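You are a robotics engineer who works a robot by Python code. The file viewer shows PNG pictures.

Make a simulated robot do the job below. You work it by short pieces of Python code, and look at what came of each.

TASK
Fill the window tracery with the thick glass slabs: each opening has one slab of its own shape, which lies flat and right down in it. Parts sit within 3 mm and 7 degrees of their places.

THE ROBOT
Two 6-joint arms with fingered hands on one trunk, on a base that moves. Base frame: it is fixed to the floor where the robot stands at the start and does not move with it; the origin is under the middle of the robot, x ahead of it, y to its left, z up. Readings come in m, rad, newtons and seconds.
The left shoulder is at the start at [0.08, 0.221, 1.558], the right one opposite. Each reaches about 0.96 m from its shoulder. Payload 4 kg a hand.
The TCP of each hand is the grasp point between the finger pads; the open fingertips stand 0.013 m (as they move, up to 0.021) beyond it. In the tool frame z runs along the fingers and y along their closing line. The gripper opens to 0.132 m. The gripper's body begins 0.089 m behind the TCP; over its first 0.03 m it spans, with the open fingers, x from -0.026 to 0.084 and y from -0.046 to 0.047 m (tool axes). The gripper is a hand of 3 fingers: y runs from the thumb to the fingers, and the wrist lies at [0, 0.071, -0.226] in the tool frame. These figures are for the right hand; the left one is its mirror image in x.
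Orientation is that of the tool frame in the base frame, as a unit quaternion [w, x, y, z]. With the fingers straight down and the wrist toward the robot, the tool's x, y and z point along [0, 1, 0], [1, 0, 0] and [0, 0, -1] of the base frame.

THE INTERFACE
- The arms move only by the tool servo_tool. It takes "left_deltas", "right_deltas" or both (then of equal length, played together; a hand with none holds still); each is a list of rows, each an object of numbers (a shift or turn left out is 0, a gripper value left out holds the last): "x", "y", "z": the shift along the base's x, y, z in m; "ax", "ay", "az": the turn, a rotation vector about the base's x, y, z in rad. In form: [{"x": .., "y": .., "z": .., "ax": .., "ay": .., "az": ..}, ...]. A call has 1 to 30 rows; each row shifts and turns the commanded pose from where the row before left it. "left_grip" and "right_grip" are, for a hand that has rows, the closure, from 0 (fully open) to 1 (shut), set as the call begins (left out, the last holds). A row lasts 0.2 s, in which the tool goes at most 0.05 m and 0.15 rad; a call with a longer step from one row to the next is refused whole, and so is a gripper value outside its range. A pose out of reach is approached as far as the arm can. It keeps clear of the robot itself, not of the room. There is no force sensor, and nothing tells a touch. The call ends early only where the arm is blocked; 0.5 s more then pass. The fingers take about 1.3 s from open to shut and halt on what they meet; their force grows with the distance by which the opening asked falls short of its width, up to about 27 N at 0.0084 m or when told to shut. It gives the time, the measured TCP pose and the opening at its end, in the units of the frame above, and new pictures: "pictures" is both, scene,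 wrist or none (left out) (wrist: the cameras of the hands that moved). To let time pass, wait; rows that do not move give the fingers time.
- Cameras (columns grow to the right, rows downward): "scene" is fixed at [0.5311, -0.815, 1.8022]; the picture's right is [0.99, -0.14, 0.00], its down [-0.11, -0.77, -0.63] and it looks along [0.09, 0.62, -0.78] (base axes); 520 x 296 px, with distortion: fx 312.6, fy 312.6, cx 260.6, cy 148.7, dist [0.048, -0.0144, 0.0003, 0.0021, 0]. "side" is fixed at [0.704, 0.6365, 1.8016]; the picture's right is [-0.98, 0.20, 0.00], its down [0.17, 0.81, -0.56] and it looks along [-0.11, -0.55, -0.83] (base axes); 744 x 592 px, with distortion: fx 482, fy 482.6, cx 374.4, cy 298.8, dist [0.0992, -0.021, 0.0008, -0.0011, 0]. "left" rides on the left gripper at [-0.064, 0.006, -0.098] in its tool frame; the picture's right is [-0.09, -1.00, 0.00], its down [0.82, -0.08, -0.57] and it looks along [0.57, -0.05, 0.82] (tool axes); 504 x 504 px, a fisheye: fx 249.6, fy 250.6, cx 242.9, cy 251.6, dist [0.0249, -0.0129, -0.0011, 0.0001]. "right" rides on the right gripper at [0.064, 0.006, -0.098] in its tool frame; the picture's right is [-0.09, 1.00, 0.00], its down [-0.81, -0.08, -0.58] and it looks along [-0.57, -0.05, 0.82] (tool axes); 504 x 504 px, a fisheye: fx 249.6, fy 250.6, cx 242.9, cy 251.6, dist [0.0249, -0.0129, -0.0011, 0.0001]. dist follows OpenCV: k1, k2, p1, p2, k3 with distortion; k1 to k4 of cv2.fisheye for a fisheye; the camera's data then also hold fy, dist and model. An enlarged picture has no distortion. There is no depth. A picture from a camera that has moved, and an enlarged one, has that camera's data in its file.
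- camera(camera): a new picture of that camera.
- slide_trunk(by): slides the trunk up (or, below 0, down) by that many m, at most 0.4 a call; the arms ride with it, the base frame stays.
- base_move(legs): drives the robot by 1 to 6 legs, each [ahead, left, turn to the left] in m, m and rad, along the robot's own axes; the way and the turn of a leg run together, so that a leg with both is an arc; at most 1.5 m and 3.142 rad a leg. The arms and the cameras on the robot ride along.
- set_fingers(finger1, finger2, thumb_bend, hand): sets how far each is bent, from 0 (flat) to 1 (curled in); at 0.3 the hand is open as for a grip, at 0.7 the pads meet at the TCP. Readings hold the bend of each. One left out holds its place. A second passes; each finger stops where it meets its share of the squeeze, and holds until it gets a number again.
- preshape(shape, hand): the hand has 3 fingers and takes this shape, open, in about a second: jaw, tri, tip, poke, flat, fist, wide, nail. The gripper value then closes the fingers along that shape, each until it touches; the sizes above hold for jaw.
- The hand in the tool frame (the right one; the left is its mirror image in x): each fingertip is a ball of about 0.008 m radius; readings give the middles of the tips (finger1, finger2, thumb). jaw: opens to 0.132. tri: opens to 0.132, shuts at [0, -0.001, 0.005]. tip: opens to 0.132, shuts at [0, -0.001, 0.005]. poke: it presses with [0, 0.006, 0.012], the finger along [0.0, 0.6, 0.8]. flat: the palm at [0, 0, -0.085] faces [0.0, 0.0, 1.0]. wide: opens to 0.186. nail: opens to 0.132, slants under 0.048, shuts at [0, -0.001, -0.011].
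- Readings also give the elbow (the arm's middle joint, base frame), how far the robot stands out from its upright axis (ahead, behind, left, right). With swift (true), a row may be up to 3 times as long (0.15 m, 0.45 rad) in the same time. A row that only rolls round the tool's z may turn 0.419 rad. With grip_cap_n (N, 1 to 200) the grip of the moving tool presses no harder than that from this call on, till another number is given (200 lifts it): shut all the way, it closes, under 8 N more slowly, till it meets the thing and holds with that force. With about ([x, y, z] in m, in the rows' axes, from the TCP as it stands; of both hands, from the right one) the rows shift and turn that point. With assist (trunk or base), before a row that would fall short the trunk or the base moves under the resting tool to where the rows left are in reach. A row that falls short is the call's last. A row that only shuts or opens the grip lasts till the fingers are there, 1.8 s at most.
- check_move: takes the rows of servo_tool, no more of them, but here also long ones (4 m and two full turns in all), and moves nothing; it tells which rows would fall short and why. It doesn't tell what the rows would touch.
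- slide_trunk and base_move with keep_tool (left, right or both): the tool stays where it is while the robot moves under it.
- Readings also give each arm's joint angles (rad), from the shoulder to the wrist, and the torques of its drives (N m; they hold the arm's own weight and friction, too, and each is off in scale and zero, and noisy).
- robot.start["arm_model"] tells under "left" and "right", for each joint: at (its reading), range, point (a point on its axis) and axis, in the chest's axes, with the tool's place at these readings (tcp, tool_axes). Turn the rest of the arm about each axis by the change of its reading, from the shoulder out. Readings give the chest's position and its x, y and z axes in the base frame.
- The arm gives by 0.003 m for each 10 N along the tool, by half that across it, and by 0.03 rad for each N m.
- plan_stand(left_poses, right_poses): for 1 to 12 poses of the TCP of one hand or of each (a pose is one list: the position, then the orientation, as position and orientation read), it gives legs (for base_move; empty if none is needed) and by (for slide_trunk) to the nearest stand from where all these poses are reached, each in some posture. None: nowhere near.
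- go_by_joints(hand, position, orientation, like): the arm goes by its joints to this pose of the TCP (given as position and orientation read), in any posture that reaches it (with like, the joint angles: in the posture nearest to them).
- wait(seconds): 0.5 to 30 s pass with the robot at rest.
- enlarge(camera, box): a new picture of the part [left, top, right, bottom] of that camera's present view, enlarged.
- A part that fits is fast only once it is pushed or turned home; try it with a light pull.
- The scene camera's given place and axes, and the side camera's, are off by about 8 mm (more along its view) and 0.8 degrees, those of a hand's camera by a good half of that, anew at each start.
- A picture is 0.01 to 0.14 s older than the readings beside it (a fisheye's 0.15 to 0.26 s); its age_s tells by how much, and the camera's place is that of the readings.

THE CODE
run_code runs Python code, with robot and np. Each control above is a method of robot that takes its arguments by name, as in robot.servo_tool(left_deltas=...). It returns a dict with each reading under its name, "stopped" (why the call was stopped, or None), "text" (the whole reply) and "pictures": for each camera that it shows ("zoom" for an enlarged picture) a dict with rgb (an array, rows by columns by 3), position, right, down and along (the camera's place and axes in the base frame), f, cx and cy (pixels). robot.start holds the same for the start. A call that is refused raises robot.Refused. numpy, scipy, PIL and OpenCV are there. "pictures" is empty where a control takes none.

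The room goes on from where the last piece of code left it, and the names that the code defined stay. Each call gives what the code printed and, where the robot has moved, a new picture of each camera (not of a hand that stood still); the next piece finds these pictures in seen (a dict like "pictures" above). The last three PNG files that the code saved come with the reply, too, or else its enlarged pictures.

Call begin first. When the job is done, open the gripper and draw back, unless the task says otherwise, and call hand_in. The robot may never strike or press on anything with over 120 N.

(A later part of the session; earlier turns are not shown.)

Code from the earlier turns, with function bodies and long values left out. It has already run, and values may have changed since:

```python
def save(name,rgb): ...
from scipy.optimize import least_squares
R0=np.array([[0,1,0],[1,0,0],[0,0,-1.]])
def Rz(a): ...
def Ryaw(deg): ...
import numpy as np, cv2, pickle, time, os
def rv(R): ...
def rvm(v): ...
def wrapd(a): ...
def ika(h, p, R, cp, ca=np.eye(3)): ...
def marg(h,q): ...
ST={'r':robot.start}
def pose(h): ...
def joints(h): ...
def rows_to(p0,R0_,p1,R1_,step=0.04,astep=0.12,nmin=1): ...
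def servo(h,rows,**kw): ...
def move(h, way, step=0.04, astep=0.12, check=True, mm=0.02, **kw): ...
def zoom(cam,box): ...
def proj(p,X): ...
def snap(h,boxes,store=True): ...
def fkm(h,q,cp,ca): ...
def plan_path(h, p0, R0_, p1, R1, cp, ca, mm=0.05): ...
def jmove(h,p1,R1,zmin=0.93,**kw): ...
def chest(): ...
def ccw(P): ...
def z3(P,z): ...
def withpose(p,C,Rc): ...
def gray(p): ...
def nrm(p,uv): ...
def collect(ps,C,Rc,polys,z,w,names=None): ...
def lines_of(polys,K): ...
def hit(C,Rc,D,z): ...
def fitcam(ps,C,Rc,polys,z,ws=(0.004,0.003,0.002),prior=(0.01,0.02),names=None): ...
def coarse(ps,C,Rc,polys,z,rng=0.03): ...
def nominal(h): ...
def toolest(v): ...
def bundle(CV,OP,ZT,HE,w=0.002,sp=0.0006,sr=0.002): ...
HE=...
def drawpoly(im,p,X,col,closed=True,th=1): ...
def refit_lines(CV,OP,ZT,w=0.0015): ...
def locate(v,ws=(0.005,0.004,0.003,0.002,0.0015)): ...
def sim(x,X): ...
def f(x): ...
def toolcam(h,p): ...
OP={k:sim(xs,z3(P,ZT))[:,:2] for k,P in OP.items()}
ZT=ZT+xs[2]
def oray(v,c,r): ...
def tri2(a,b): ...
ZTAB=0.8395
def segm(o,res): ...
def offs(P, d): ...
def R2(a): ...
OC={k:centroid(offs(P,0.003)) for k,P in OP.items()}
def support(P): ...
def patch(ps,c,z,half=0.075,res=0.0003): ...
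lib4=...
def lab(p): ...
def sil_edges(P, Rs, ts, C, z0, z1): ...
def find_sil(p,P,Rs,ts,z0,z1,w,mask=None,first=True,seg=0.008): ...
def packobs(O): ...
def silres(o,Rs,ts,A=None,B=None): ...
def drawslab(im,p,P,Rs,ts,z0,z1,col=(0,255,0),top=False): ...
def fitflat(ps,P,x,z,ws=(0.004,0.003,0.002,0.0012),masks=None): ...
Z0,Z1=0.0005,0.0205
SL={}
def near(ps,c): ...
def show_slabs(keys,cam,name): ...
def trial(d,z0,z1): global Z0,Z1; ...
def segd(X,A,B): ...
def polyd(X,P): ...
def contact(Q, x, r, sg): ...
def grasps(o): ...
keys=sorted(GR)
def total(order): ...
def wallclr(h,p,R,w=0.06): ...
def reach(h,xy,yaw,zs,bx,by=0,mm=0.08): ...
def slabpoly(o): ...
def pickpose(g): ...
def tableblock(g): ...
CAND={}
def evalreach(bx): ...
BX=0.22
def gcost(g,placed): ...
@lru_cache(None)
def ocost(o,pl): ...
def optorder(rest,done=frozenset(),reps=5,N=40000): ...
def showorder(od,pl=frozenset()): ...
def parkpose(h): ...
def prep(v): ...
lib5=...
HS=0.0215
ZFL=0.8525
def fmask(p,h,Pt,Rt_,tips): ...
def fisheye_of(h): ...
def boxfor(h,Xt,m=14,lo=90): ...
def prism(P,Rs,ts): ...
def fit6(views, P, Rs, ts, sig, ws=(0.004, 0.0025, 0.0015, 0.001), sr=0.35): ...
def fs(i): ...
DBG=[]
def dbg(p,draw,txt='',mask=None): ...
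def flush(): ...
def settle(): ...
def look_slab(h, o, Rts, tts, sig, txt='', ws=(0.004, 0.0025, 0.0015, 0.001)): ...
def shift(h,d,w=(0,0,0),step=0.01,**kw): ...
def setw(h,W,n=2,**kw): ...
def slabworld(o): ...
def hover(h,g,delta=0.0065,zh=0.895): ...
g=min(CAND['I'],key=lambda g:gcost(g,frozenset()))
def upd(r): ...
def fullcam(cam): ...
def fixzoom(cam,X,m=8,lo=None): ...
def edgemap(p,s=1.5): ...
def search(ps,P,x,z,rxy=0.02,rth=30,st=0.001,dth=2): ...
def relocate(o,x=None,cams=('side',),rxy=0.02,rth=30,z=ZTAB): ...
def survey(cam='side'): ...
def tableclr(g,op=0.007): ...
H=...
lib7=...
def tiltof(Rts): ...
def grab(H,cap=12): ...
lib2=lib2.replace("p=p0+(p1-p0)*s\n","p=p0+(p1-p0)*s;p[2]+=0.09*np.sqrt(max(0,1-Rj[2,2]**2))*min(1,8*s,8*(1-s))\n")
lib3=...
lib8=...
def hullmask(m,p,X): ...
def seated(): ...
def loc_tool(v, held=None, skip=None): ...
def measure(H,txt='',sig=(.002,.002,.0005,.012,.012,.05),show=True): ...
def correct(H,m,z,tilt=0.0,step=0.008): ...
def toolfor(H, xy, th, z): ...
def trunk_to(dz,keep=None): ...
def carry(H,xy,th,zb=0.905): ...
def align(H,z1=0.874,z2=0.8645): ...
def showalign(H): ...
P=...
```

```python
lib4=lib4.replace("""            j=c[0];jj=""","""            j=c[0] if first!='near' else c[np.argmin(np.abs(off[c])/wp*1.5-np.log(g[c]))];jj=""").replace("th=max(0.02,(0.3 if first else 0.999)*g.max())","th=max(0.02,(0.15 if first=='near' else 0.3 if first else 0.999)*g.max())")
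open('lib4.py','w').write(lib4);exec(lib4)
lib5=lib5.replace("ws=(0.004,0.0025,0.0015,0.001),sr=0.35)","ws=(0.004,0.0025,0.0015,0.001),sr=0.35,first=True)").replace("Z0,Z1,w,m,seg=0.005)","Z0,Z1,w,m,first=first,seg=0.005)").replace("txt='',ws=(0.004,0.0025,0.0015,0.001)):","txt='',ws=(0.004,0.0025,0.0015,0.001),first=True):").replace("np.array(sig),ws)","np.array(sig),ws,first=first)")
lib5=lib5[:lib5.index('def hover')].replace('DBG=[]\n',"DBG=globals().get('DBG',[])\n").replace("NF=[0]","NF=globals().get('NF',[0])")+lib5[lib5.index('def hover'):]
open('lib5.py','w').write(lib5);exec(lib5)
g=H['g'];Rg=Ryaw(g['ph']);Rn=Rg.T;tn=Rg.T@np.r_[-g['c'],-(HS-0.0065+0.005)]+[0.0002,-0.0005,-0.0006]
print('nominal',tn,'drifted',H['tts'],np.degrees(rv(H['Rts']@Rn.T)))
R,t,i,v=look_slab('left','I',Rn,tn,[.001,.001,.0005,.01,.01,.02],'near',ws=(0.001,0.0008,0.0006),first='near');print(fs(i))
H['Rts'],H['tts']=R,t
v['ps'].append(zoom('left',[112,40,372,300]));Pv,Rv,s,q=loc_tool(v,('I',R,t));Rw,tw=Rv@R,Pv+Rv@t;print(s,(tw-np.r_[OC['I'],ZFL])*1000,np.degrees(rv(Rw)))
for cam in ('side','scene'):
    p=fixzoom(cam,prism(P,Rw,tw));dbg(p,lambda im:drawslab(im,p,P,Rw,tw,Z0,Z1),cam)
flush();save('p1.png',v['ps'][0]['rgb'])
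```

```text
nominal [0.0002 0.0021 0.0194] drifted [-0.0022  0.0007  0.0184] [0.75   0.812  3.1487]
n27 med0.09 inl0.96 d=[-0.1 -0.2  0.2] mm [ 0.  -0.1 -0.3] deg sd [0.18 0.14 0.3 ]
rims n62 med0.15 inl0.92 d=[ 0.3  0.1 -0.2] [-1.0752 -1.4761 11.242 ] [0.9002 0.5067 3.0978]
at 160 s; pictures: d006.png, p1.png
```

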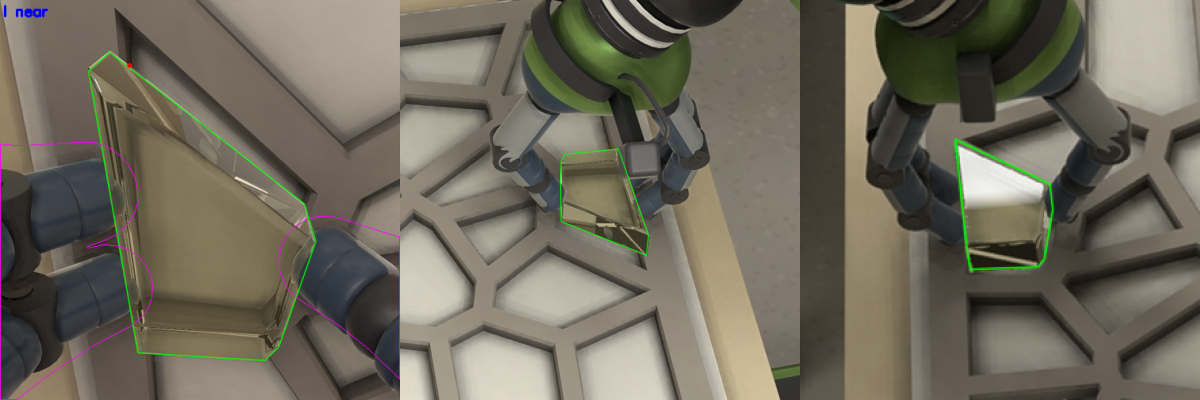

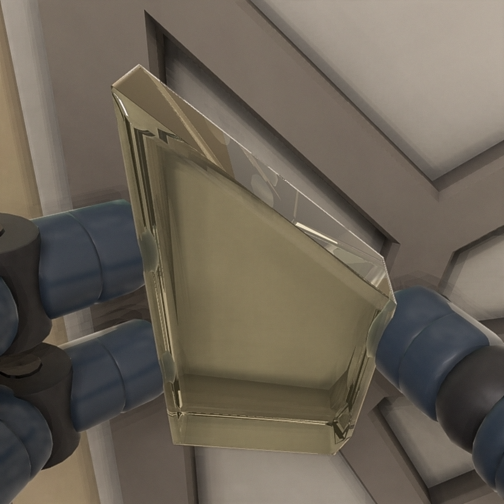

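```python
lib9=r'''
def measure(H,txt='',sig=(.001,.001,.0005,.01,.01,.02),show=False,wide=True):
    h,o=H['h'],H['o'];settle()
    R,t,i,v=look_slab(h,o,H['Rts0'],H['tts0'],sig,txt,ws=(0.0012,0.0008,0.0006),first='near')
    if not show: DBG.pop()
    H['ok']=i['n']>=10 and i['inl']>0.65;H['i']=i
    if H['ok']: H['Rts'],H['tts']=R,t
    else: print('  (in-hand fit poor)')
    v['ps'].append(zoom(h,H.get('box',[112,40,372,300])))
    Pv,Rv,s,q=loc_tool(v,(o,H['Rts'],H['tts']))
    if q[0]<12 or q[1]<0.6: print('  (few rims, using readings)');Pv,Rv=v['Pe'],v['Re']
    Rw,tw=Rv@H['Rts'],Pv+Rv@H['tts'];H['v']=v;H['Rw'],H['tw']=Rw,tw
    print(txt,'xy',((tw[:2]-OC[o])*1000).round(1),'up',round((tw[2]-ZFL)*1000,1),'rot',np.degrees(rv(Rw)).round(1),'| n%d inl%.2f d=%s %s'%(i['n'],i['inl'],(i['x'][:3]*1000).round(1),np.degrees(i['x'][3:]).round(1)),'|',s)
    return Pv,Rv,Rw,tw
def good(H,m,tol=0.0005):
    X=z3(SL[H['o']]['P'],0);return np.linalg.norm((X@m[2].T+m[3]-X)[:,:2]-OC[H['o']],axis=1).max()<tol
def align(H,z1=0.874,z2=0.8645,first=True):
    h,o=H['h'],H['o']
    if first:
        P,R=toolfor(H,OC[o],0,z1);move(h,[(P,R)],step=0.015)
    m=measure(H,'high')
    if not H['ok']: raise RuntimeError('slab may have slipped')
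    correct(H,m,z2,tilt=0.8)
    for k in range(4):
        m=measure(H,'rim')
        if good(H,m,0.0007 if k<2 else 0.001): return m
        correct(H,m,z2,tilt=0.5)
    return measure(H,'rim')
def check_seat(h,o,txt='seat'):
    P=SL[o]['P'];Pt,Rt_=pose(h);Rs,ts=np.eye(3),np.r_[OC[o],ZFL]
    v=prep(snap(h,[boxfor(h,(prism(P,Rs,ts)-Pt)@Rt_,m=22),[112,40,372,300]],False));Pv,Rv,s,q=loc_tool(v)
    p=withpose(v['ps'][0],Pv+Rv@HE[h][0],Rv@HE[h][1]);m=fmask(p,h,Pv,Rv,ST['r'][h+'_fingertips'])
    # top outline only: the lower part is hidden in the opening
    return v,p,m,s
def fit_top(views,P,Rs,ts,sig=(.002,.002,.004,.06,.06,.04),ws=(0.0015,0.001,0.0007)):
    x=np.zeros(6);cz=np.array([0,0,0.02]);c0=ts+Rs@cz;sig=np.array(sig)
    def T(x): R=rvm(x[3:])@Rs;return R,c0+x[:3]-R@cz
    for w in ws:
        O=[a for p,m in views for a in find_sil(p,P,*T(x),0.011,Z1,w,m,first='near',seg=0.005) if a['tag'][1]!='b']
        if len(O)<6: return (*T(x),dict(n=len(O),med=9,inl=0,x=x,sd=np.ones(6)))
        o=packobs(O);f=lambda x: np.r_[silres(o,*T(x))/0.35,x/sig]
        x=least_squares(f,x,loss='soft_l1',x_scale=[.001]*3+[.03]*3).x;s=least_squares(f,x,loss='cauchy',x_scale=[.001]*3+[.03]*3);x=s.x
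    e=silres(o,*T(x));return (*T(x),dict(n=len(O),med=np.median(np.abs(e)),inl=np.mean(np.abs(e)<0.4),x=x,sd=np.sqrt(np.diag(np.linalg.pinv(s.jac.T@s.jac))),O=O,e=e))
def release(H,op=0.006,up=0.03):
    h,o=H['h'],H['o'];setw(h,H['g']['w']+op,n=3);settle()
    shift(h,[0,0,0.012],step=0.006);shift(h,[0,0,up-0.012],step=0.012);settle()
def verify(h,o):
    SL[o]['x']=np.r_[OC[o],0];SL[o]['z']=ZFL;P=SL[o]['P']
    v,p,m,s=check_seat(h,o);vs=[(p,m)]+[(fixzoom(c,prism(P,*slabworld(o))),None) for c in ('side','scene')]
    R,t,i=fit_top(vs,P,*slabworld(o));print('SEAT',o,fs(i),'|',s)
    for p,m in vs: dbg(p,lambda im:drawpoly(im,p,z3(P,Z1)+np.r_[OC[o],ZFL],(0,255,0)),o+' seat')
    return i
'''
open('lib9.py','w').write(lib9);exec(lib9)
H['Rts0'],H['tts0']=H['Rts'],H['tts']
try:
    m=align(H,first=False)
    if good(H,m,0.001):
        correct(H,m,ZFL+0.005,step=0.004);m=measure(H,'in',show=True)
finally: flush()
```

```text
high xy [-1.4 -1.3] up 10.8 rot [0.9 0.4 3.4] | n27 inl1.00 d=[ 0.   0.1 -0.1] [ 0.2 -0.   0.2] | rims n60 med0.13 inl0.93 d=[-0.4  0.2 -0.7]
rim xy [-0.2 -0.6] up 11.4 rot [ 0.1 -0.3  0.3] | n27 inl1.00 d=[-0.1  0.1 -0.1] [ 0.1 -0.   0.1] | rims n60 med0.13 inl0.92 d=[ 0.5  0.3 -0.3]
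rim xy [ 0.  -0.7] up 11.8 rot [-0.4  0.4 -0.1] | n27 inl1.00 d=[-0.1  0.1 -0.1] [0.  0.  0.1] | rims n60 med0.10 inl0.92 d=[-0.2 -0.2 -0.9]
rim xy [0.6 0.3] up 12.1 rot [ 0.  -0.3 -0.4] | n27 inl1.00 d=[-0.4  0.1 -0.4] [0.2 0.1 0.3] | rims n58 med0.15 inl0.91 d=[-0.1 -0.1 -0.4]
in xy [ 0.5 -0.2] up 5.7 rot [-0.  -0.1 -0. ] | n27 inl1.00 d=[-0.3 -0.1 -0.5] [0.1 0.3 0.4] | rims n55 med0.13 inl0.95 d=[-0.3  0.5 -0.5]
at 166 s; pictures: scene, left, side, d007.png
```

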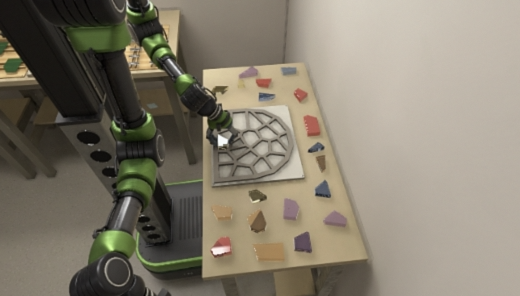

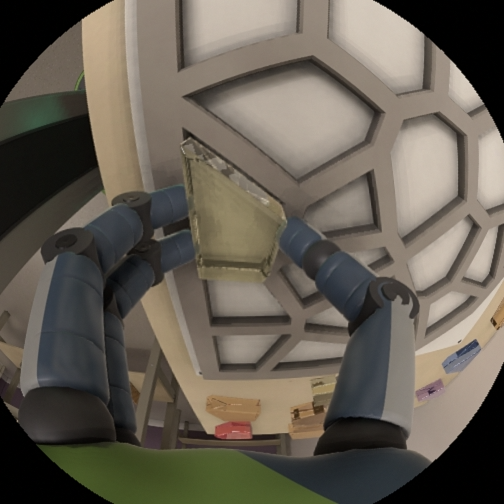

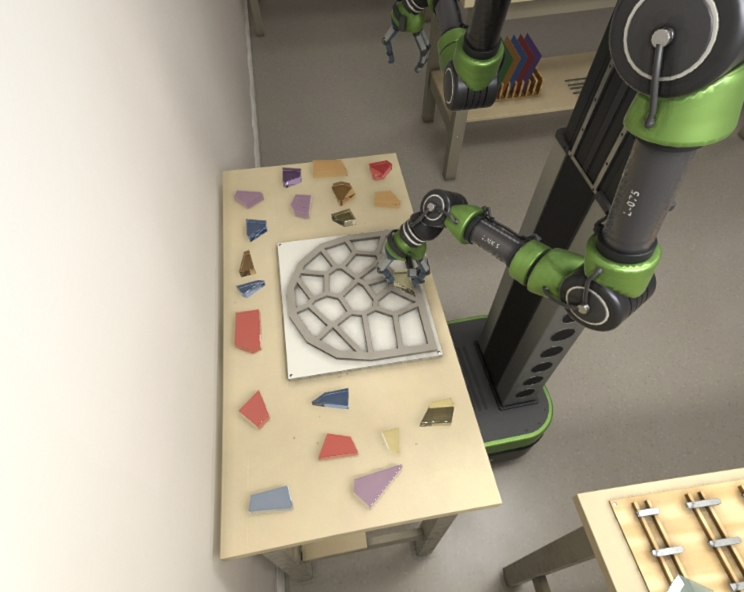

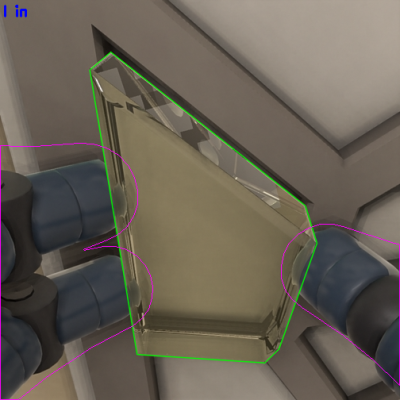

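```python
try:
    correct(H,m,ZFL+0.0025,step=0.004);release(H);i=verify('left','I')
finally: flush()
```

```text
SEAT I n79 med0.13 inl0.84 d=[-0.4 -0.3 -1.1] mm [-1.   0.5 -0.1] deg sd [0.09 0.29 0.15] | rims n97 med0.13 inl0.95 d=[-0.8  0.5 -0.7]
at 170 s; pictures: scene, left, side, d008.png
```

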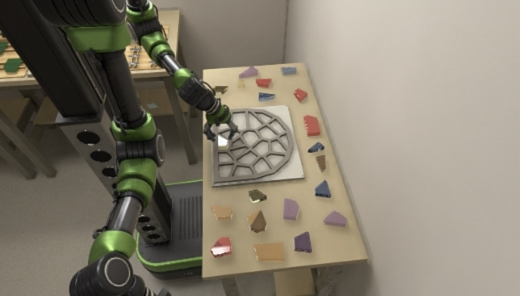

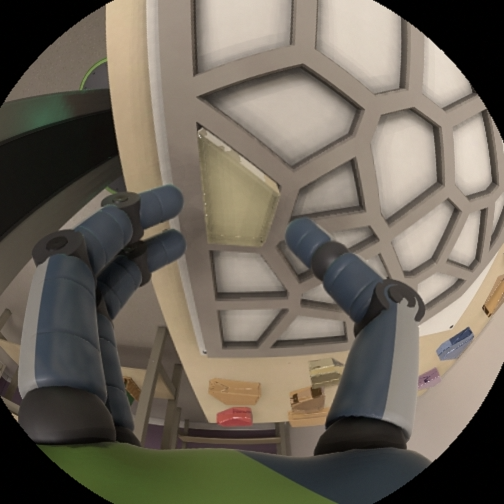

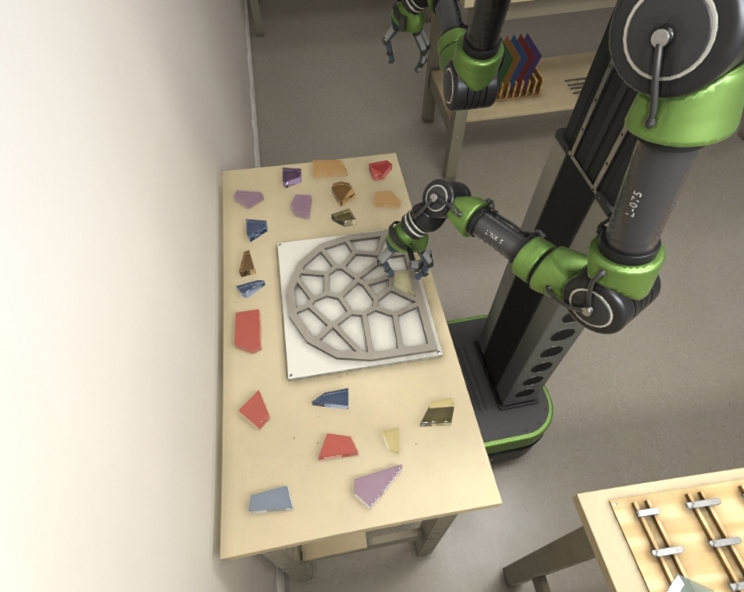

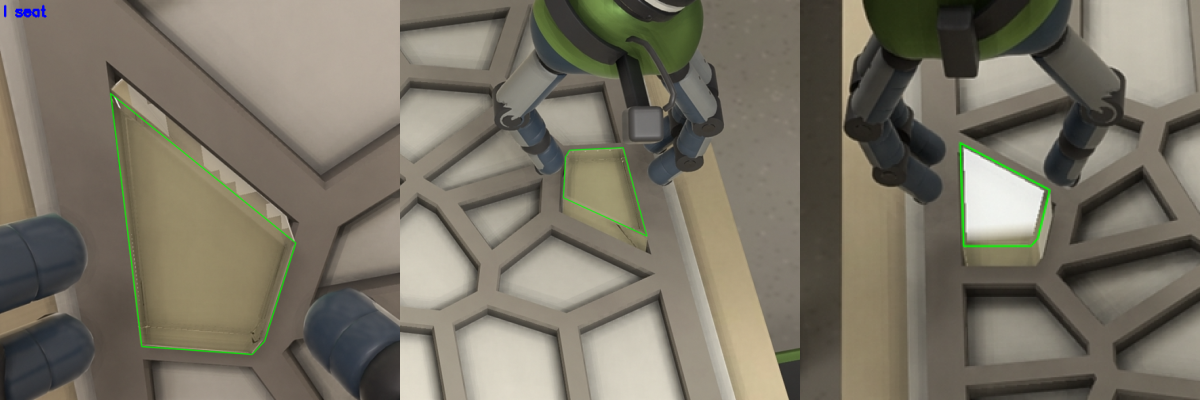

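```python
ZFL=0.8517;SL['I']['z']=ZFL
lib10=r'''
def curdz(): return ST['r']['chest position'][2]-1.5586
def pathok(h,out,H=None,dzs=0):
    w=ST['r'][h+'_width'];X=np.array([[0.012,w/2+0.01,0.005],[-0.012,w/2+0.01,0.005],[0,-w/2-0.01,0.005]])
    if H is not None: Y=prism(SL[H['o']]['P'],H['Rts'],H['tts'])
    lo=9;wc=9
    for p,R in out:
        lo=min(lo,(X@R.T+p)[:,2].min()-0.009);wc=min(wc,wallclr(h,p,R,w))
        if H is not None: Z=Y@R.T+p;lo=min(lo,Z[:,2].min());wc=min(wc,(0.936+0.034*Z[:,1]-Z[:,0]).min())
    return lo,wc
def travel(h,P,R,H=None,**kw):
    p0,Ra=pose(h);cp,ca=chest();P=np.array(P,float);sh=cp+[0.0747,0.221 if h=='left' else -0.221,0]
    def inward(p,R_,a):
        d=p[:2]-sh[:2];r=np.linalg.norm(d);return np.r_[sh[:2]+d/r*max(0.42,r-a) if r>0.42 else p[:2],p[2]+0.01],R_
    for via in ([],[inward(p0,Ra,0.1)],[inward(P,R,0.1)],[inward(p0,Ra,0.1),inward(P,R,0.1)]):
        try:
            out=[];a=(p0,Ra)
            for b in via+[(P,R)]: out+=plan_path(h,*a,*b,cp,ca)[0];a=b
        except RuntimeError as e: err=str(e);continue
        lo,wc=pathok(h,out,H);l0,w0=pathok(h,[(p0,Ra),(P,R)],H);err='low %.3f wall %.3f'%(lo,wc)
        if lo>min(0.895,l0-0.002) and wc>min(0.02,w0-0.002) and wc>0.002: return move(h,out,step=0.049,astep=0.14,mm=0.0,**kw)
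    raise RuntimeError('no path: '+err)
def rise(h,z=0.93):
    p,R=pose(h)
    if p[2]<z-0.005:
        for zz in (z,z-0.01,z-0.02):
            if marg(h,ika(h,np.r_[p[:2],zz],R,*chest()))>0.03: break
        if zz>p[2]+0.003: shift(h,[0,0,zz-p[2]],step=0.02)
def goto(h,P,R,dz,H=None,**kw):
    if H is None: rise(h)
    d=dz-curdz()
    if d>0.02: upd(robot.slide_trunk(by=float(d)))
    if d<-0.02:
        travel(h,np.array(P)+[0,0,-d+0.005],R,H,**kw);upd(robot.slide_trunk(by=float(d)));move(h,[(P,R)],step=0.02)
    else: travel(h,P,R,H,**kw)
def parkpose(h):
    cp,ca=chest();sg=1 if h=='left' else -1;az=72 if h=='left' else -85;q=joints(h)
    p=cp+[0.0747,0.221*sg,-0.38]+0.48*np.array([np.cos(np.radians(az)),np.sin(np.radians(az)),0])
    return p,Ryaw(az+(132 if q[6]*sg>0 else -132))
def park(h):
    P,R=parkpose(h)
    if np.linalg.norm(pose(h)[0]-P)>0.05:
        rise(h);p,Ra=pose(h);sg=1 if h=='left' else -1;sh=chest()[0]+[0.0747,0.221*sg,0];d=p[:2]-sh[:2];az=np.arctan2(d[1],d[0])
        if abs(az-np.radians(72 if h=='left' else -85))>1.3:
            a2=np.radians(10*sg);travel(h,np.r_[sh[:2]+0.48*np.array([np.cos(a2),np.sin(a2)]),P[2]-0.05],Ryaw(10*sg+(132 if joints(h)[6]*sg>0 else -132)))
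        travel(h,P,R)
def unpark(h,xy):
    # swing in on an arc, so that the hand does not cut past the trunk
    p,Ra=pose(h);sg=1 if h=='left' else -1;sh=chest()[0]+[0.0747,0.221*sg,0];d=p[:2]-sh[:2];e=np.array(xy)-sh[:2]
    if abs(np.arctan2(d[1],d[0])-np.arctan2(e[1],e[0]))>1.3:
        a2=np.radians(10*sg);travel(h,np.r_[sh[:2]+0.48*np.array([np.cos(a2),np.sin(a2)]),sh[2]-0.43],Ryaw(10*sg+(132 if joints(h)[6]*sg>0 else -132)))
def other(h): return 'right' if h=='left' else 'left'
def pickdz(a,b):
    c=curdz();com=[d for d in a if d in b]
    if com: d=min(com,key=lambda d:abs(d-c));return d,d
    return min(((x,y) for x in a for y in b),key=lambda t:abs(t[0]-t[1])+0.3*abs(t[0]-c))
def pickok(g,h):
    xy,yw=pickpose(g)
    if wallclr(h,np.r_[xy,0.86],Ryaw(yw),g['w']+0.016)<0.005: return ()
    return reach(h,xy,yw,(0.858,0.925),BX)
def pick(h,g,dz,delta=0.0065):
    o=g['o'];xy,yw=pickpose(g);W=max(g['w'],g['wmax'])+0.014
    park(other(h));unpark(h,xy);goto(h,np.r_[xy,0.925],Ryaw(yw),dz,**{h+'_grip':float(1-W/0.132)})
    H=hover(h,g,delta);CUR['H']=H;DBG.pop();grab(H);H['Rts0'],H['tts0']=H['Rts'],H['tts'];return H
CUR=globals().get('CUR',{})
def place(H,dz):
    h,o,g=H['h'],H['o'],H['g'];blocked=bool((g['F']|g['T'])&seated())
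    P,R=toolfor(H,OC[o],0,0.905);goto(h,P,R,dz,H)
    dl=0.005-(H['tts']+H['Rts']@[0,0,HS])[2]
    m=align(H,z1=0.876,z2=0.8645 if not blocked else 0.865)
    if not good(H,m,0.0012): showalign(H);raise RuntimeError('not aligned')
    if blocked: print('blocked; delta',round(dl*1000,1));showalign(H);H['m']=m;return 'blocked'
    correct(H,m,ZFL+0.006,step=0.004);m=measure(H,'in')
    if not H['ok'] or abs(H['i']['x'][2])>0.0015 or m[3][2]>ZFL+0.0078: showalign(H);raise RuntimeError('did not go in')
    shift(h,[0,0,max(ZFL+0.001,0.8477+dl)-m[3][2]],step=0.004);release(H);return verify(h,o)
def options(o):
    pl=seated();out=[]
    for g in CAND[o]:
        if g['T']&pl: continue
        c=g['cost']+max(0,g['fr']-12)*1.5+(25 if g['F']&pl else 0)
        for h in ('left','right'):
            if g['pl'][h]:
                a=pickok(g,h) if tableclr(g)>0.003 else ()
                out.append((c+(0 if a else 7),h,g,a))
    return sorted(out,key=lambda t:t[0])
def gs(g): return 'cost %d fr %d an %s w %d vm %d T %s F %s ph %d'%(g['cost'],g['fr'],g['an'].round(),g['w']*1000,g['vm']*1000,''.join(g['T']),''.join(g['F']),g['ph'])
def do(o,opt=None):
    c,h,g,a=opt or options(o)[0];print('==',o,h,gs(g),a,g['pl'][h])
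    if not a: raise RuntimeError('needs a regrasp')
    d1,d2=pickdz(a,g['pl'][h]);H=pick(h,g,d1,0.0055 if g['F']&seated() else 0.0065);return place(H,d2)
def dump(): pickle.dump({o:(s['x'],s.get('z')) for o,s in SL.items()},open('state.pkl','wb'))
'''
open('lib10.py','w').write(lib10);exec(lib10)
t=time.time()
try: do('F');dump();survey()
finally: flush();print(time.time()-t)
```

```text
== F left cost 12 fr 8 an [  5.   5. -10.] w 39 vm 9 T  F T ph 78 (0.0, -0.05, -0.1, -0.15, -0.2, -0.25) (0.0, -0.05, -0.1, -0.15, -0.2, -0.25)
hover n44 med0.07 inl1.00 d=[-0.5  1.1 -1.4] mm [ 0.  0. -0.] deg sd [0.16 0.07 0.33] | world err [-0.3 -0.4  1.3] -0.0
down n44 med0.06 inl1.00 d=[0.1 0.4 0.6] mm [ 0.   0.  -0.1] deg sd [0.16 0.07 0.25]
closed w 0.0368 plan 0.0393 [[-0.0116, 0.0249, 0.0055], [0.0122, 0.0275, 0.0058], [-0.0004, -0.0248, 0.0027]]
held n30 med0.02 inl1.00 d=[ 0.3  0.4 -0.2] mm [1.1 0.6 0.2] deg sd [0.2 0.1 0.5] tilt [1.1 0.6] top at tool z -1.1 w 0.037
high xy [-1.  -1.4] up 24.8 rot [-1.2  0.6  1.1] | n31 inl0.97 d=[ 0.7 -0.7  0.4] [-0.  -0.2 -0.8] | rims n55 med0.23 inl0.84 d=[-0.4 -0.6 -0.6]
rim xy [ 0.7 -0.7] up 13.0 rot [ 0.3  0.4 -1. ] | n30 inl1.00 d=[ 0.3 -0.9  0.1] [-0.5 -0.2  0.2] | rims n43 med0.25 inl0.77 d=[ 0.6 -1.   0. ]
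rim xy [0.3 0.4] up 12.9 rot [ 0.2 -0.1 -0.6] | n30 inl1.00 d=[ 0.3 -0.9  0. ] [-0.4 -0.2  0.2] | rims n42 med0.36 inl0.74 d=[ 0.  -1.1 -0.4]
rim xy [-0.3 -0.3] up 14.7 rot [-0.3  0.1  0.4] | n30 inl1.00 d=[ 0.2 -0.9  0. ] [-0.4 -0.2  0.1] | rims n42 med0.50 inl0.71 d=[ 1.1 -0.9  0.8]
in xy [-0.4 -0.1] up 6.0 rot [-0.3  0.7  0.5] | n31 inl0.97 d=[ 0.4 -1.  -0.7] [-0.2  0.3 -0.3] | rims n36 med0.24 inl0.72 d=[-0.5  0.2 -0.3]
SEAT F n73 med0.10 inl0.88 d=[-0.8 -0.1 -0.1] mm [2.4 0.7 0.2] deg sd [0.15 0.09 0.18] | rims n79 med0.21 inl0.85 d=[-0.9 -1.4  0.5]
not confirmed at their places: [('T', 0.5, 6), ('P', 0.59, 17)]
109.20077991485596
at 207 s; pictures: scene, right, left, side, d009.png
```

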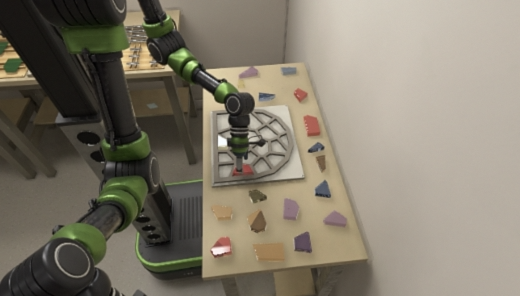

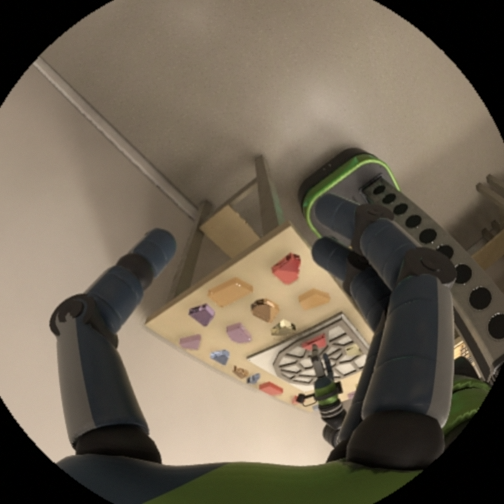

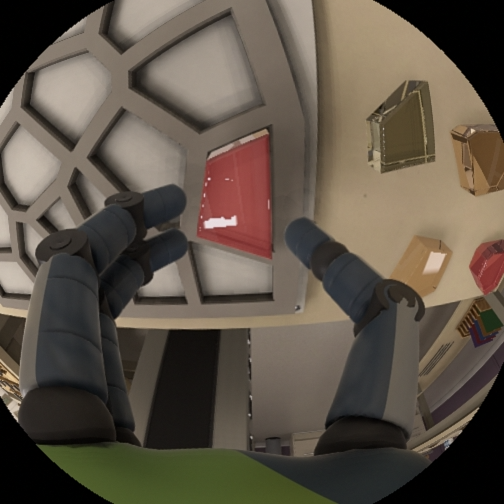

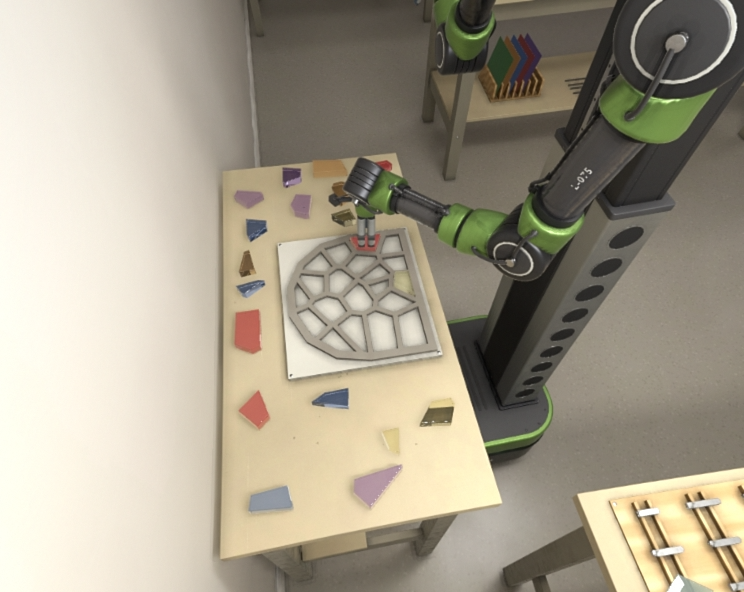

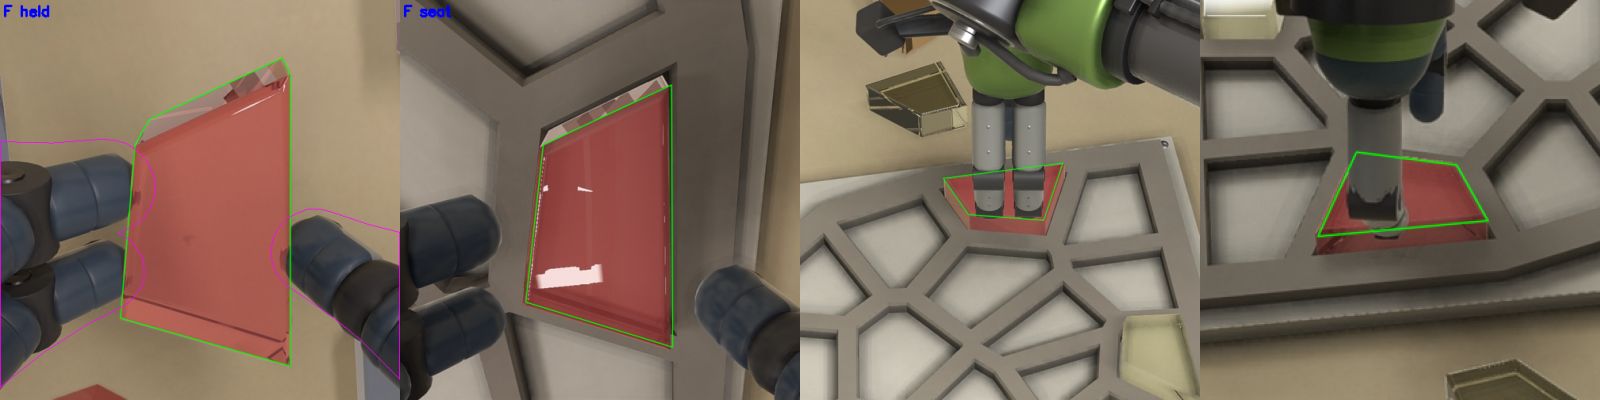

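```python
lib11=r'''
def servo(h,rows,**kw):
    n=int(np.ceil(len(rows)/np.ceil(len(rows)/30)))
    for i in range(0,len(rows),n):
        ch=rows[i:i+n]
        if len(ch)>=6:
            c=robot.check_move(**{h+'_deltas':ch})
            if 'every row is in reach' not in c['text']: raise RuntimeError('check_move: '+c['text'])
        r=upd(robot.servo_tool(**{h+'_deltas':ch},**kw))
        if r['stopped']: print('STOPPED',r['stopped']);raise RuntimeError(r['text'])
    return r
BOARD=ccw([[0.466,0.186],[0.796,0.176],[0.783,-0.22],[0.452,-0.21]])
def spotclr(o,x,gs_):
    s=SL[o];Rr=R2(x[2]);Q=s['P']@Rr.T+x[:2];X=[Q,(Q+np.roll(Q,1,0))/2]
    edge=min((Q[:,0]-0.43-0.034*Q[:,1]).min(),(0.48-Q[:,1]).min(),(Q[:,1]+0.49).min())
    T=[]
    for g in gs_:
        tp=g['tips']@Rr.T+x[:2];e=(Rr@g['ey'])*np.array([[1],[1],[-1]]);T+=[tp+e*0.007,tp+e*0.016]
    X=np.vstack(X);T=np.vstack(T);d=[edge]
    for B in [BOARD]+[slabpoly(b) for b in SL if b!=o and 'z' not in SL[b] and np.linalg.norm(SL[b]['x'][:2]-x[:2])<0.16]:
        d+=[polyd(X,B).min(),polyd(T,B).min()-0.009,polyd(B,Q).min()]
    return min(d)
def plan_regrasp(o,h2,g2):
    s=SL[o];firsts=[]
    for g in sorted(CAND[o],key=lambda g:g['cost']+max(0,g['fr']-12)*1.5):
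        if tableclr(g)<0.003: continue
        for h in ('left','right'):
            a=pickok(g,h)
            if a and sum(f[1]==h for f in firsts)<6: firsts.append((g['cost']+max(0,g['fr']-12)*1.5+(0 if h==h2 else 8),h,g,a))
    firsts.sort(key=lambda t:t[0]);res=[]
    spots=[np.array([x,y]) for x in np.arange(0.5,0.79,0.02) for y in np.r_[np.arange(-0.45,-0.26,0.02),np.arange(0.24,0.43,0.02)]]
    def free(c): return min([polyd(c,BOARD)[0],c[0]-0.43]+[polyd(c,slabpoly(b))[0] for b in SL if b!=o and 'z' not in SL[b]])
    spots=sorted([c for c in spots if free(c)>0.045],key=lambda c:-min(free(c),0.075)+0.05*abs(c[0]-0.68)+0.03*np.linalg.norm(c-s['x'][:2]))
    sel=[]
    for c in spots:
        if all(np.linalg.norm(c-b)>0.045 for b in sel): sel.append(c)
    for c1,h1,g1,a in firsts[:6]:
        for c in sel[:8]:
            for th in range(0,360,15):
                x=np.r_[c,np.radians(th)];cl=spotclr(o,x,[g1,g2])
                if cl<0.008: continue
                b=reach(h1,c+R2(x[2])@g1['c'],g1['ph']+th,(0.858,0.925),BX,mm=0.12)
                if not b: continue
                d=reach(h2,c+R2(x[2])@g2['c'],g2['ph']+th,(0.858,0.925),BX,mm=0.12)
                if not d: continue
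                res.append((c1-min(cl,0.025)*200-0.5*min(len(b),len(d))+(0 if set(a)&set(b) else 3)+(0 if set(d)&set(g2['pl'][h2]) else 3)+abs(wrapd(th-np.degrees(s['x'][2])))/60,h1,g1,a,x,b,d))
        if res and min(r[0] for r in res)<c1-3: break
    return min(res,key=lambda t:t[0])
def setdown(H,x,dz):
    h,o=H['h'],H['o'];P,R=toolfor(H,x[:2],x[2],0.905);goto(h,P,R,dz,H)
    P,R=toolfor(H,x[:2],x[2],ZTAB+0.012);move(h,[(P,R)],step=0.015);settle()
    R,t,i,v=look_slab(h,o,H['Rts0'],H['tts0'],(.002,.002,.001,.02,.02,.04),'setdown',ws=(0.002,0.001,0.0007),first='near');DBG.pop()
    if i['inl']<0.6: raise RuntimeError('slab may have slipped')
    Rw,tw=v['Re']@R,v['Pe']+v['Re']@t;lo=prism(SL[o]['P'],Rw,tw)[:,2].min();print('setdown',fs(i),'gap',round((lo-ZTAB)*1000,1))
    shift(h,[0,0,ZTAB+0.0005-lo],step=0.005);release(H,op=0.012)
    SL[o]['x']=np.r_[tw[:2],np.arctan2(Rw[1,0],Rw[0,0])];del SL[o]['z']
def regrasp(o,h2,g2):
    c,h1,g1,a,x,b,d=plan_regrasp(o,h2,g2);print('regrasp',o,h1,gs(g1),'to',x[:2].round(2),round(np.degrees(x[2])),a,b,d)
    d1,d2=pickdz(a,b);H=pick(h1,g1,d1,0.008);DBG.pop();setdown(H,x,d2)
def do(o,opt=None):
    c,h,g,a=opt or options(o)[0];print('==',o,h,gs(g),a,g['pl'][h])
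    if not a: regrasp(o,h,g);a=pickok(g,h)
    d1,d2=pickdz(a,g['pl'][h]);H=pick(h,g,d1,0.0055 if g['F']&seated() else 0.0065);r=place(H,d2);dump();return r
'''
open('lib11.py','w').write(lib11);exec(lib11)
def replan(reps=4):
    ocost.cache_clear();od=optorder([k for k in keys if k not in seated()],seated(),reps=reps);showorder(od,seated());return od
ORD=replan(6)
```

```text
[(472, 'TRSBGJQECAHKDPLOMN'), (472, 'TEARGSHBJQCKLDPOMN'), (476, 'KTGRJCDASQELPOHBMN'), (474, 'BTRSGJECADHQPKOLMN'), (474, 'BCGHRAJTSDEQKPLOMN'), (474, 'RBGTCDSJHEQAKPOLMN')]
T 10 fr 7 an [ 5.  5. -9.] w 44 vm 10 T E F S  ph 126 pick 77 direct ['right'] ['right']
E 22 fr 10 an [-12. -12.  10.] w 61 vm 4 T P F   ph 270 pick -118 direct ['right'] ['right']
A 7 fr 5 an [-2. -2.  8.] w 33 vm 18 T  F O  ph 210 pick -90 direct ['left'] ['left']
R 18 fr 12 an [  7.   7. -16.] w 26 vm 7 T J F S  ph 285 pick 175 direct ['right'] ['right']
G 0 fr 0 an [-1. -1. -1.] w 54 vm 9 T  F H  ph 87 pick -51 direct [] ['left']
S 23 fr 14 an [ -2.  -2. -15.] w 62 vm 4 T Q F H  ph 207 pick 94 direct [] ['left']
H 23 fr 16 an [-14. -14.  17.] w 43 vm 8 T  F S BLOCK ph 15 pick 30 direct ['left'] ['left']
B 21 fr 5 an [ 37. -27.  -1.] w 23 vm 6 T  F CO  ph 177 pick 97 direct ['right'] ['left', 'right']
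J 13 fr 8 an [-4. -4. 11.] w 49 vm 7 T K F R BLOCK ph 297 pick 149 direct ['right'] ['right']
Q 13 fr 9 an [-8. -8. 10.] w 66 vm 8 T L F P  ph 300 pick 111 direct ['right'] ['right']
C 23 fr 3 an [ 38. -43.   6.] w 65 vm 5 T O F D  ph 291 pick 160 direct [] ['right']
K 3 fr 2 an [-1. -1.  2.] w 49 vm 31 T L F   ph 177 pick 83 direct ['right'] ['left', 'right']
L 2 fr 1 an [ 2.  2. -0.] w 53 vm 22 T M F K BLOCK ph 177 pick -3 direct [] ['left', 'right']
D 5 fr 3 an [-2. -2.  3.] w 50 vm 7 T P F   ph 306 pick -4 direct [] ['right']
P 15 fr 2 an [ 24. -21.  -3.] w 66 vm 5 T O F TE BLOCK ph 240 pick 27 direct ['left', 'right'] ['left', 'right']
O 12 fr 1 an [ 17. -17.   2.] w 68 vm 5 T M F CB BLOCK ph 303 pick 77 direct ['right'] ['right']
M 18 fr 1 an [ 36. -38.   3.] w 47 vm 7 T N F LQ BLOCK ph 213 pick -49 direct ['left'] ['left']
N 13 fr 9 an [  6.   6. -12.] w 30 vm 16 T  F M BLOCK ph 216 pick 78 direct ['left'] ['left']
at 207 s; pictures: none, as the robot has not moved
```

```python
t=time.time()
try: do('T')
finally: flush();print(time.time()-t)
```

```text
== T right cost 10 fr 7 an [ 5.  5. -9.] w 44 vm 10 T E F S ph 126 (0.0, -0.05, -0.1, -0.15) (0.0, -0.05, -0.1, -0.15)
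17.588013172149658
Traceback (most recent call last):
  File "code46", line 3, in <module>
    try: do('T')
         ~~^^^^^
RuntimeError: check_move: right hand would fall short: row 5, 6, 7, 8, 9, 10, 11, 12, 13, 14, 15, 16, 17, 18, 19, 20, 21, 22, 23, 24, 25 (row 5: the arm would meet the robot's body; short by 0.01 m and 0.105 rad; another posture of the arm reaches the last pose; with assist the robot looks for a place from which the rows are in reach)
right fingertips at the last pose, as now bent (base frame): [[0.47, -0.277, 0.919], [0.493, -0.282, 0.919], [0.464, -0.355, 0.919]]
at 222 s; pictures: scene, right, left, side, d010.png
```

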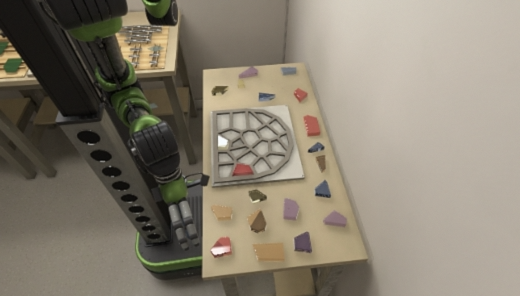

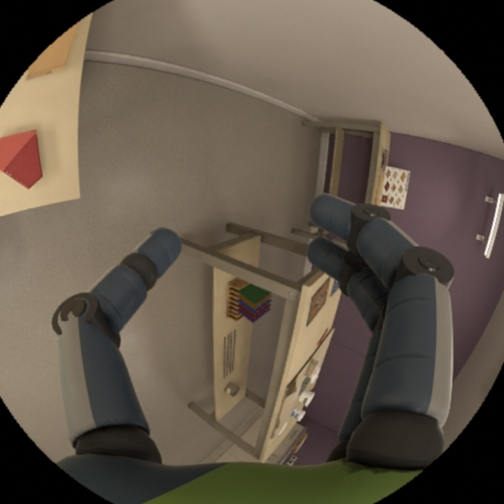

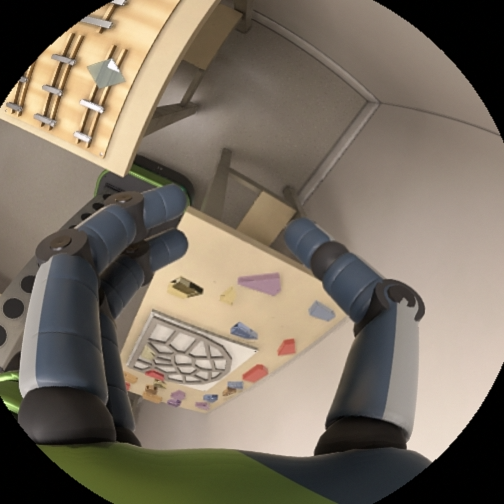

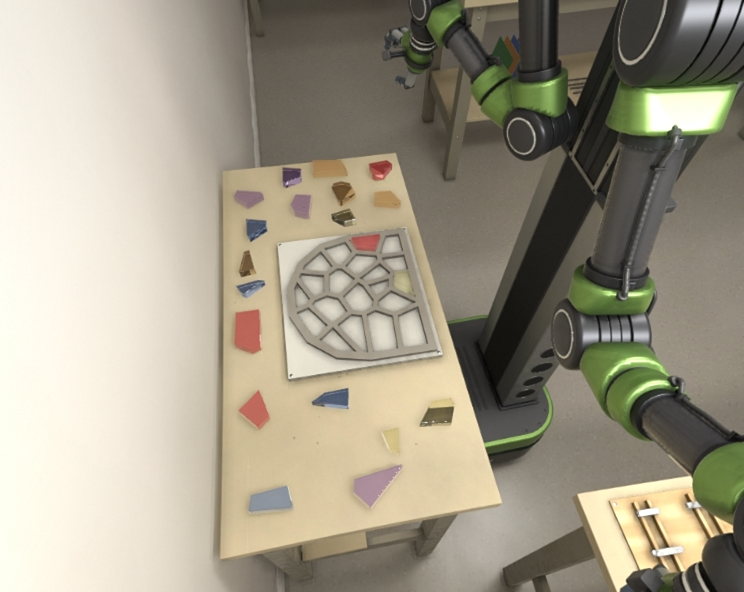

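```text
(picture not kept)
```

```python
print(joints('right'),ST['r']['right_elbow'],pose('right')[0])
lib12=r'''
def plan_path(h,p0,Ra,p1,R1,cp,ca,blend=0.0,mm=0.05):
    p0=np.array(p0,float);p1=np.array(p1,float)
    q0=ika(h,p0,Ra,cp,ca);q1=ika(h,p1,R1,cp,ca)
    if q1 is None or marg(h,q1)<0.02: raise RuntimeError('target out of reach %s'%q1)
    if q0 is None: q0=joints(h)
    n=int(max(2,np.ceil(np.linalg.norm(p1-p0)/0.04),np.ceil(np.abs(q1-q0).max()/0.11)))
    for nn in (n,int(n*1.25)+1,int(n*1.6)+1,n*2+1,n*3):
        out=[];ms=[]
        for s in np.linspace(0,1,nn+1)[1:]:
            q=q0+(q1-q0)*s;pj,Rj,_=fkm(h,q,cp,ca);p=p0+(p1-p0)*s;p[2]+=0.09*np.sqrt(max(0,1-Rj[2,2]**2))*min(1,8*s,8*(1-s))
            pj[2]=max(pj[2],p[2]-0.01) if marg(h,ika(h,np.r_[pj[:2],max(pj[2],p[2]-0.01)],Rj,cp,ca))>mm else pj[2]
            for a in np.linspace(blend,1,6):
                pa=p+(pj-p)*a;m=marg(h,ika(h,pa,Rj,cp,ca))
                if m>=min(mm,marg(h,q)-0.01): break
            out.append((pa,Rj));ms.append(m)
        out[-1]=(p1,R1);pr=[(p0,Ra)]+out
        if max(np.linalg.norm(rv(b[1]@a[1].T)) for a,b in zip(pr,out))<0.135 and max(np.linalg.norm(b[0]-a[0]) for a,b in zip(pr,out))<0.048: break
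    return out,ms
def checkpath(h,out):
    idx=np.unique(np.linspace(0,len(out)-1,min(28,len(out))).round().astype(int));pp,RR=pose(h);rows=[]
    for j in idx: rows+=rows_to(pp,RR,*out[j],9,9);pp,RR=out[j]
    try: c=robot.check_move(**{h+'_deltas':rows})
    except robot.Refused as e: return str(e)
    return None if 'every row is in reach' in c['text'] else c['text'][:260]
def travel(h,P,R,H=None,**kw):
    p0,Ra=pose(h);cp,ca=chest();P=np.array(P,float);sh=cp+[0.0747,0.221 if h=='left' else -0.221,0];errs=[]
    def mid(p,R_):
        d=p[:2]-sh[:2];r=np.linalg.norm(d);return np.r_[sh[:2]+d/r*np.clip(0.45,r-0.12,r+0.2),p[2]+0.01],R_
    for via in ([],[mid(p0,Ra)],[mid(P,R)],[mid(p0,Ra),mid(P,R)]):
        for bl in (0.5,1.0,0.0):
            try:
                out=[];a=(p0,Ra)
                for b in via+[(P,R)]: out+=plan_path(h,*a,*b,cp,ca,bl)[0];a=b
            except RuntimeError as e: errs.append(str(e));break
            lo,wc=pathok(h,out,H);l0,w0=pathok(h,[(p0,Ra),(P,R)],H)
            if not (lo>min(0.895,l0-0.002) and wc>min(0.025,w0-0.002) and wc>0.002): errs.append('low %.3f wall %.3f'%(lo,wc));continue
            e=checkpath(h,out)
            if e: errs.append(e);continue
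            return move(h,out,step=0.049,astep=0.14,mm=0.0,**kw)
    raise RuntimeError('no path: '+' | '.join(errs))
def jmove(h,P,R,zmin=0,**kw): return travel(h,P,R,**kw)
def servo(h,rows,**kw):
    n=int(np.ceil(len(rows)/np.ceil(len(rows)/30)))
    for i in range(0,len(rows),n):
        r=upd(robot.servo_tool(**{h+'_deltas':rows[i:i+n]},**kw))
        if r['stopped'] or 'short' in r['text']: print('STOPPED',r['stopped']);raise RuntimeError(r['text'])
    return r
'''
open('lib12.py','w').write(lib12);exec(lib12)
t=time.time()
try: do('T')
finally: flush();print(time.time()-t)
```

```text
[ 1.152 -0.541  0.     2.501 -0.016 -1.749  0.178] [0.2391, -0.076, 1.2189] [ 0.4114 -0.5044  1.1193]
== T right cost 10 fr 7 an [ 5.  5. -9.] w 44 vm 10 T E F S ph 126 (0.0, -0.05, -0.1, -0.15) (0.0, -0.05, -0.1, -0.15)
hover n44 med0.08 inl1.00 d=[-0.   0.4 -1.2] mm [-0.  -0.  -0.1] deg sd [0.15 0.08 0.31] | world err [ 0.3 -0.7  1.7] 0.1
down n44 med0.11 inl0.98 d=[-0.7 -0.4 -1.6] mm [0.  0.1 0.3] deg sd [0.16 0.09 0.32]
down n44 med0.09 inl0.84 d=[-0.   0.3 -0.9] mm [0.  0.1 0.2] deg sd [0.16 0.09 0.3 ]
closed w 0.0412 plan 0.0448 [[0.0115, 0.0297, 0.0054], [-0.0117, 0.0276, 0.0048], [-0.0006, -0.0283, 0.0038]]
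held n30 med0.05 inl0.97 d=[ 0.2  0.4 -0.1] mm [ 0.4 -0.4  0.3] deg sd [0.19 0.13 0.51] tilt [ 0.41 -0.29] top at tool z -2.6 w 0.0412
high xy [1.7 1. ] up 24.8 rot [-0.5 -0.1 -0.2] | n30 inl1.00 d=[ 0.  -0.   0.2] [0.1 0.3 0.3] | rims n76 med0.32 inl0.84 d=[ 0.7  0.1 -0.8]
rim xy [-0.9  0.6] up 13.5 rot [ 0.  -0.1  0.3] | n30 inl1.00 d=[ 0.1 -0.   0.2] [ 0.   0.2 -0.2] | rims n79 med0.31 inl0.81 d=[ 0.   0.5 -1. ]
rim xy [-0.2  0.4] up 12.6 rot [ 0.  -0.1  0.4] | n30 inl1.00 d=[0.1 0.  0.2] [ 0.   0.2 -0.3] | rims n80 med0.28 inl0.85 d=[ 0.4 -0.2 -0.6]
in xy [0.3 0. ] up 6.3 rot [ 0.   0.  -0.4] | n30 inl1.00 d=[ 0.1 -0.1  0.1] [-0.   0.1  0. ] | rims n75 med0.32 inl0.85 d=[ 0.2  0.6 -0.4]
SEAT T n75 med0.16 inl0.87 d=[ 0.5  0.1 -0.4] mm [-1.5  0.2 -0.3] deg sd [0.15 0.18 0.13] | rims n94 med0.33 inl0.87 d=[-0.1 -0.1 -0.6]
87.03943824768066
at 254 s; pictures: scene, right, side, d011.png
```

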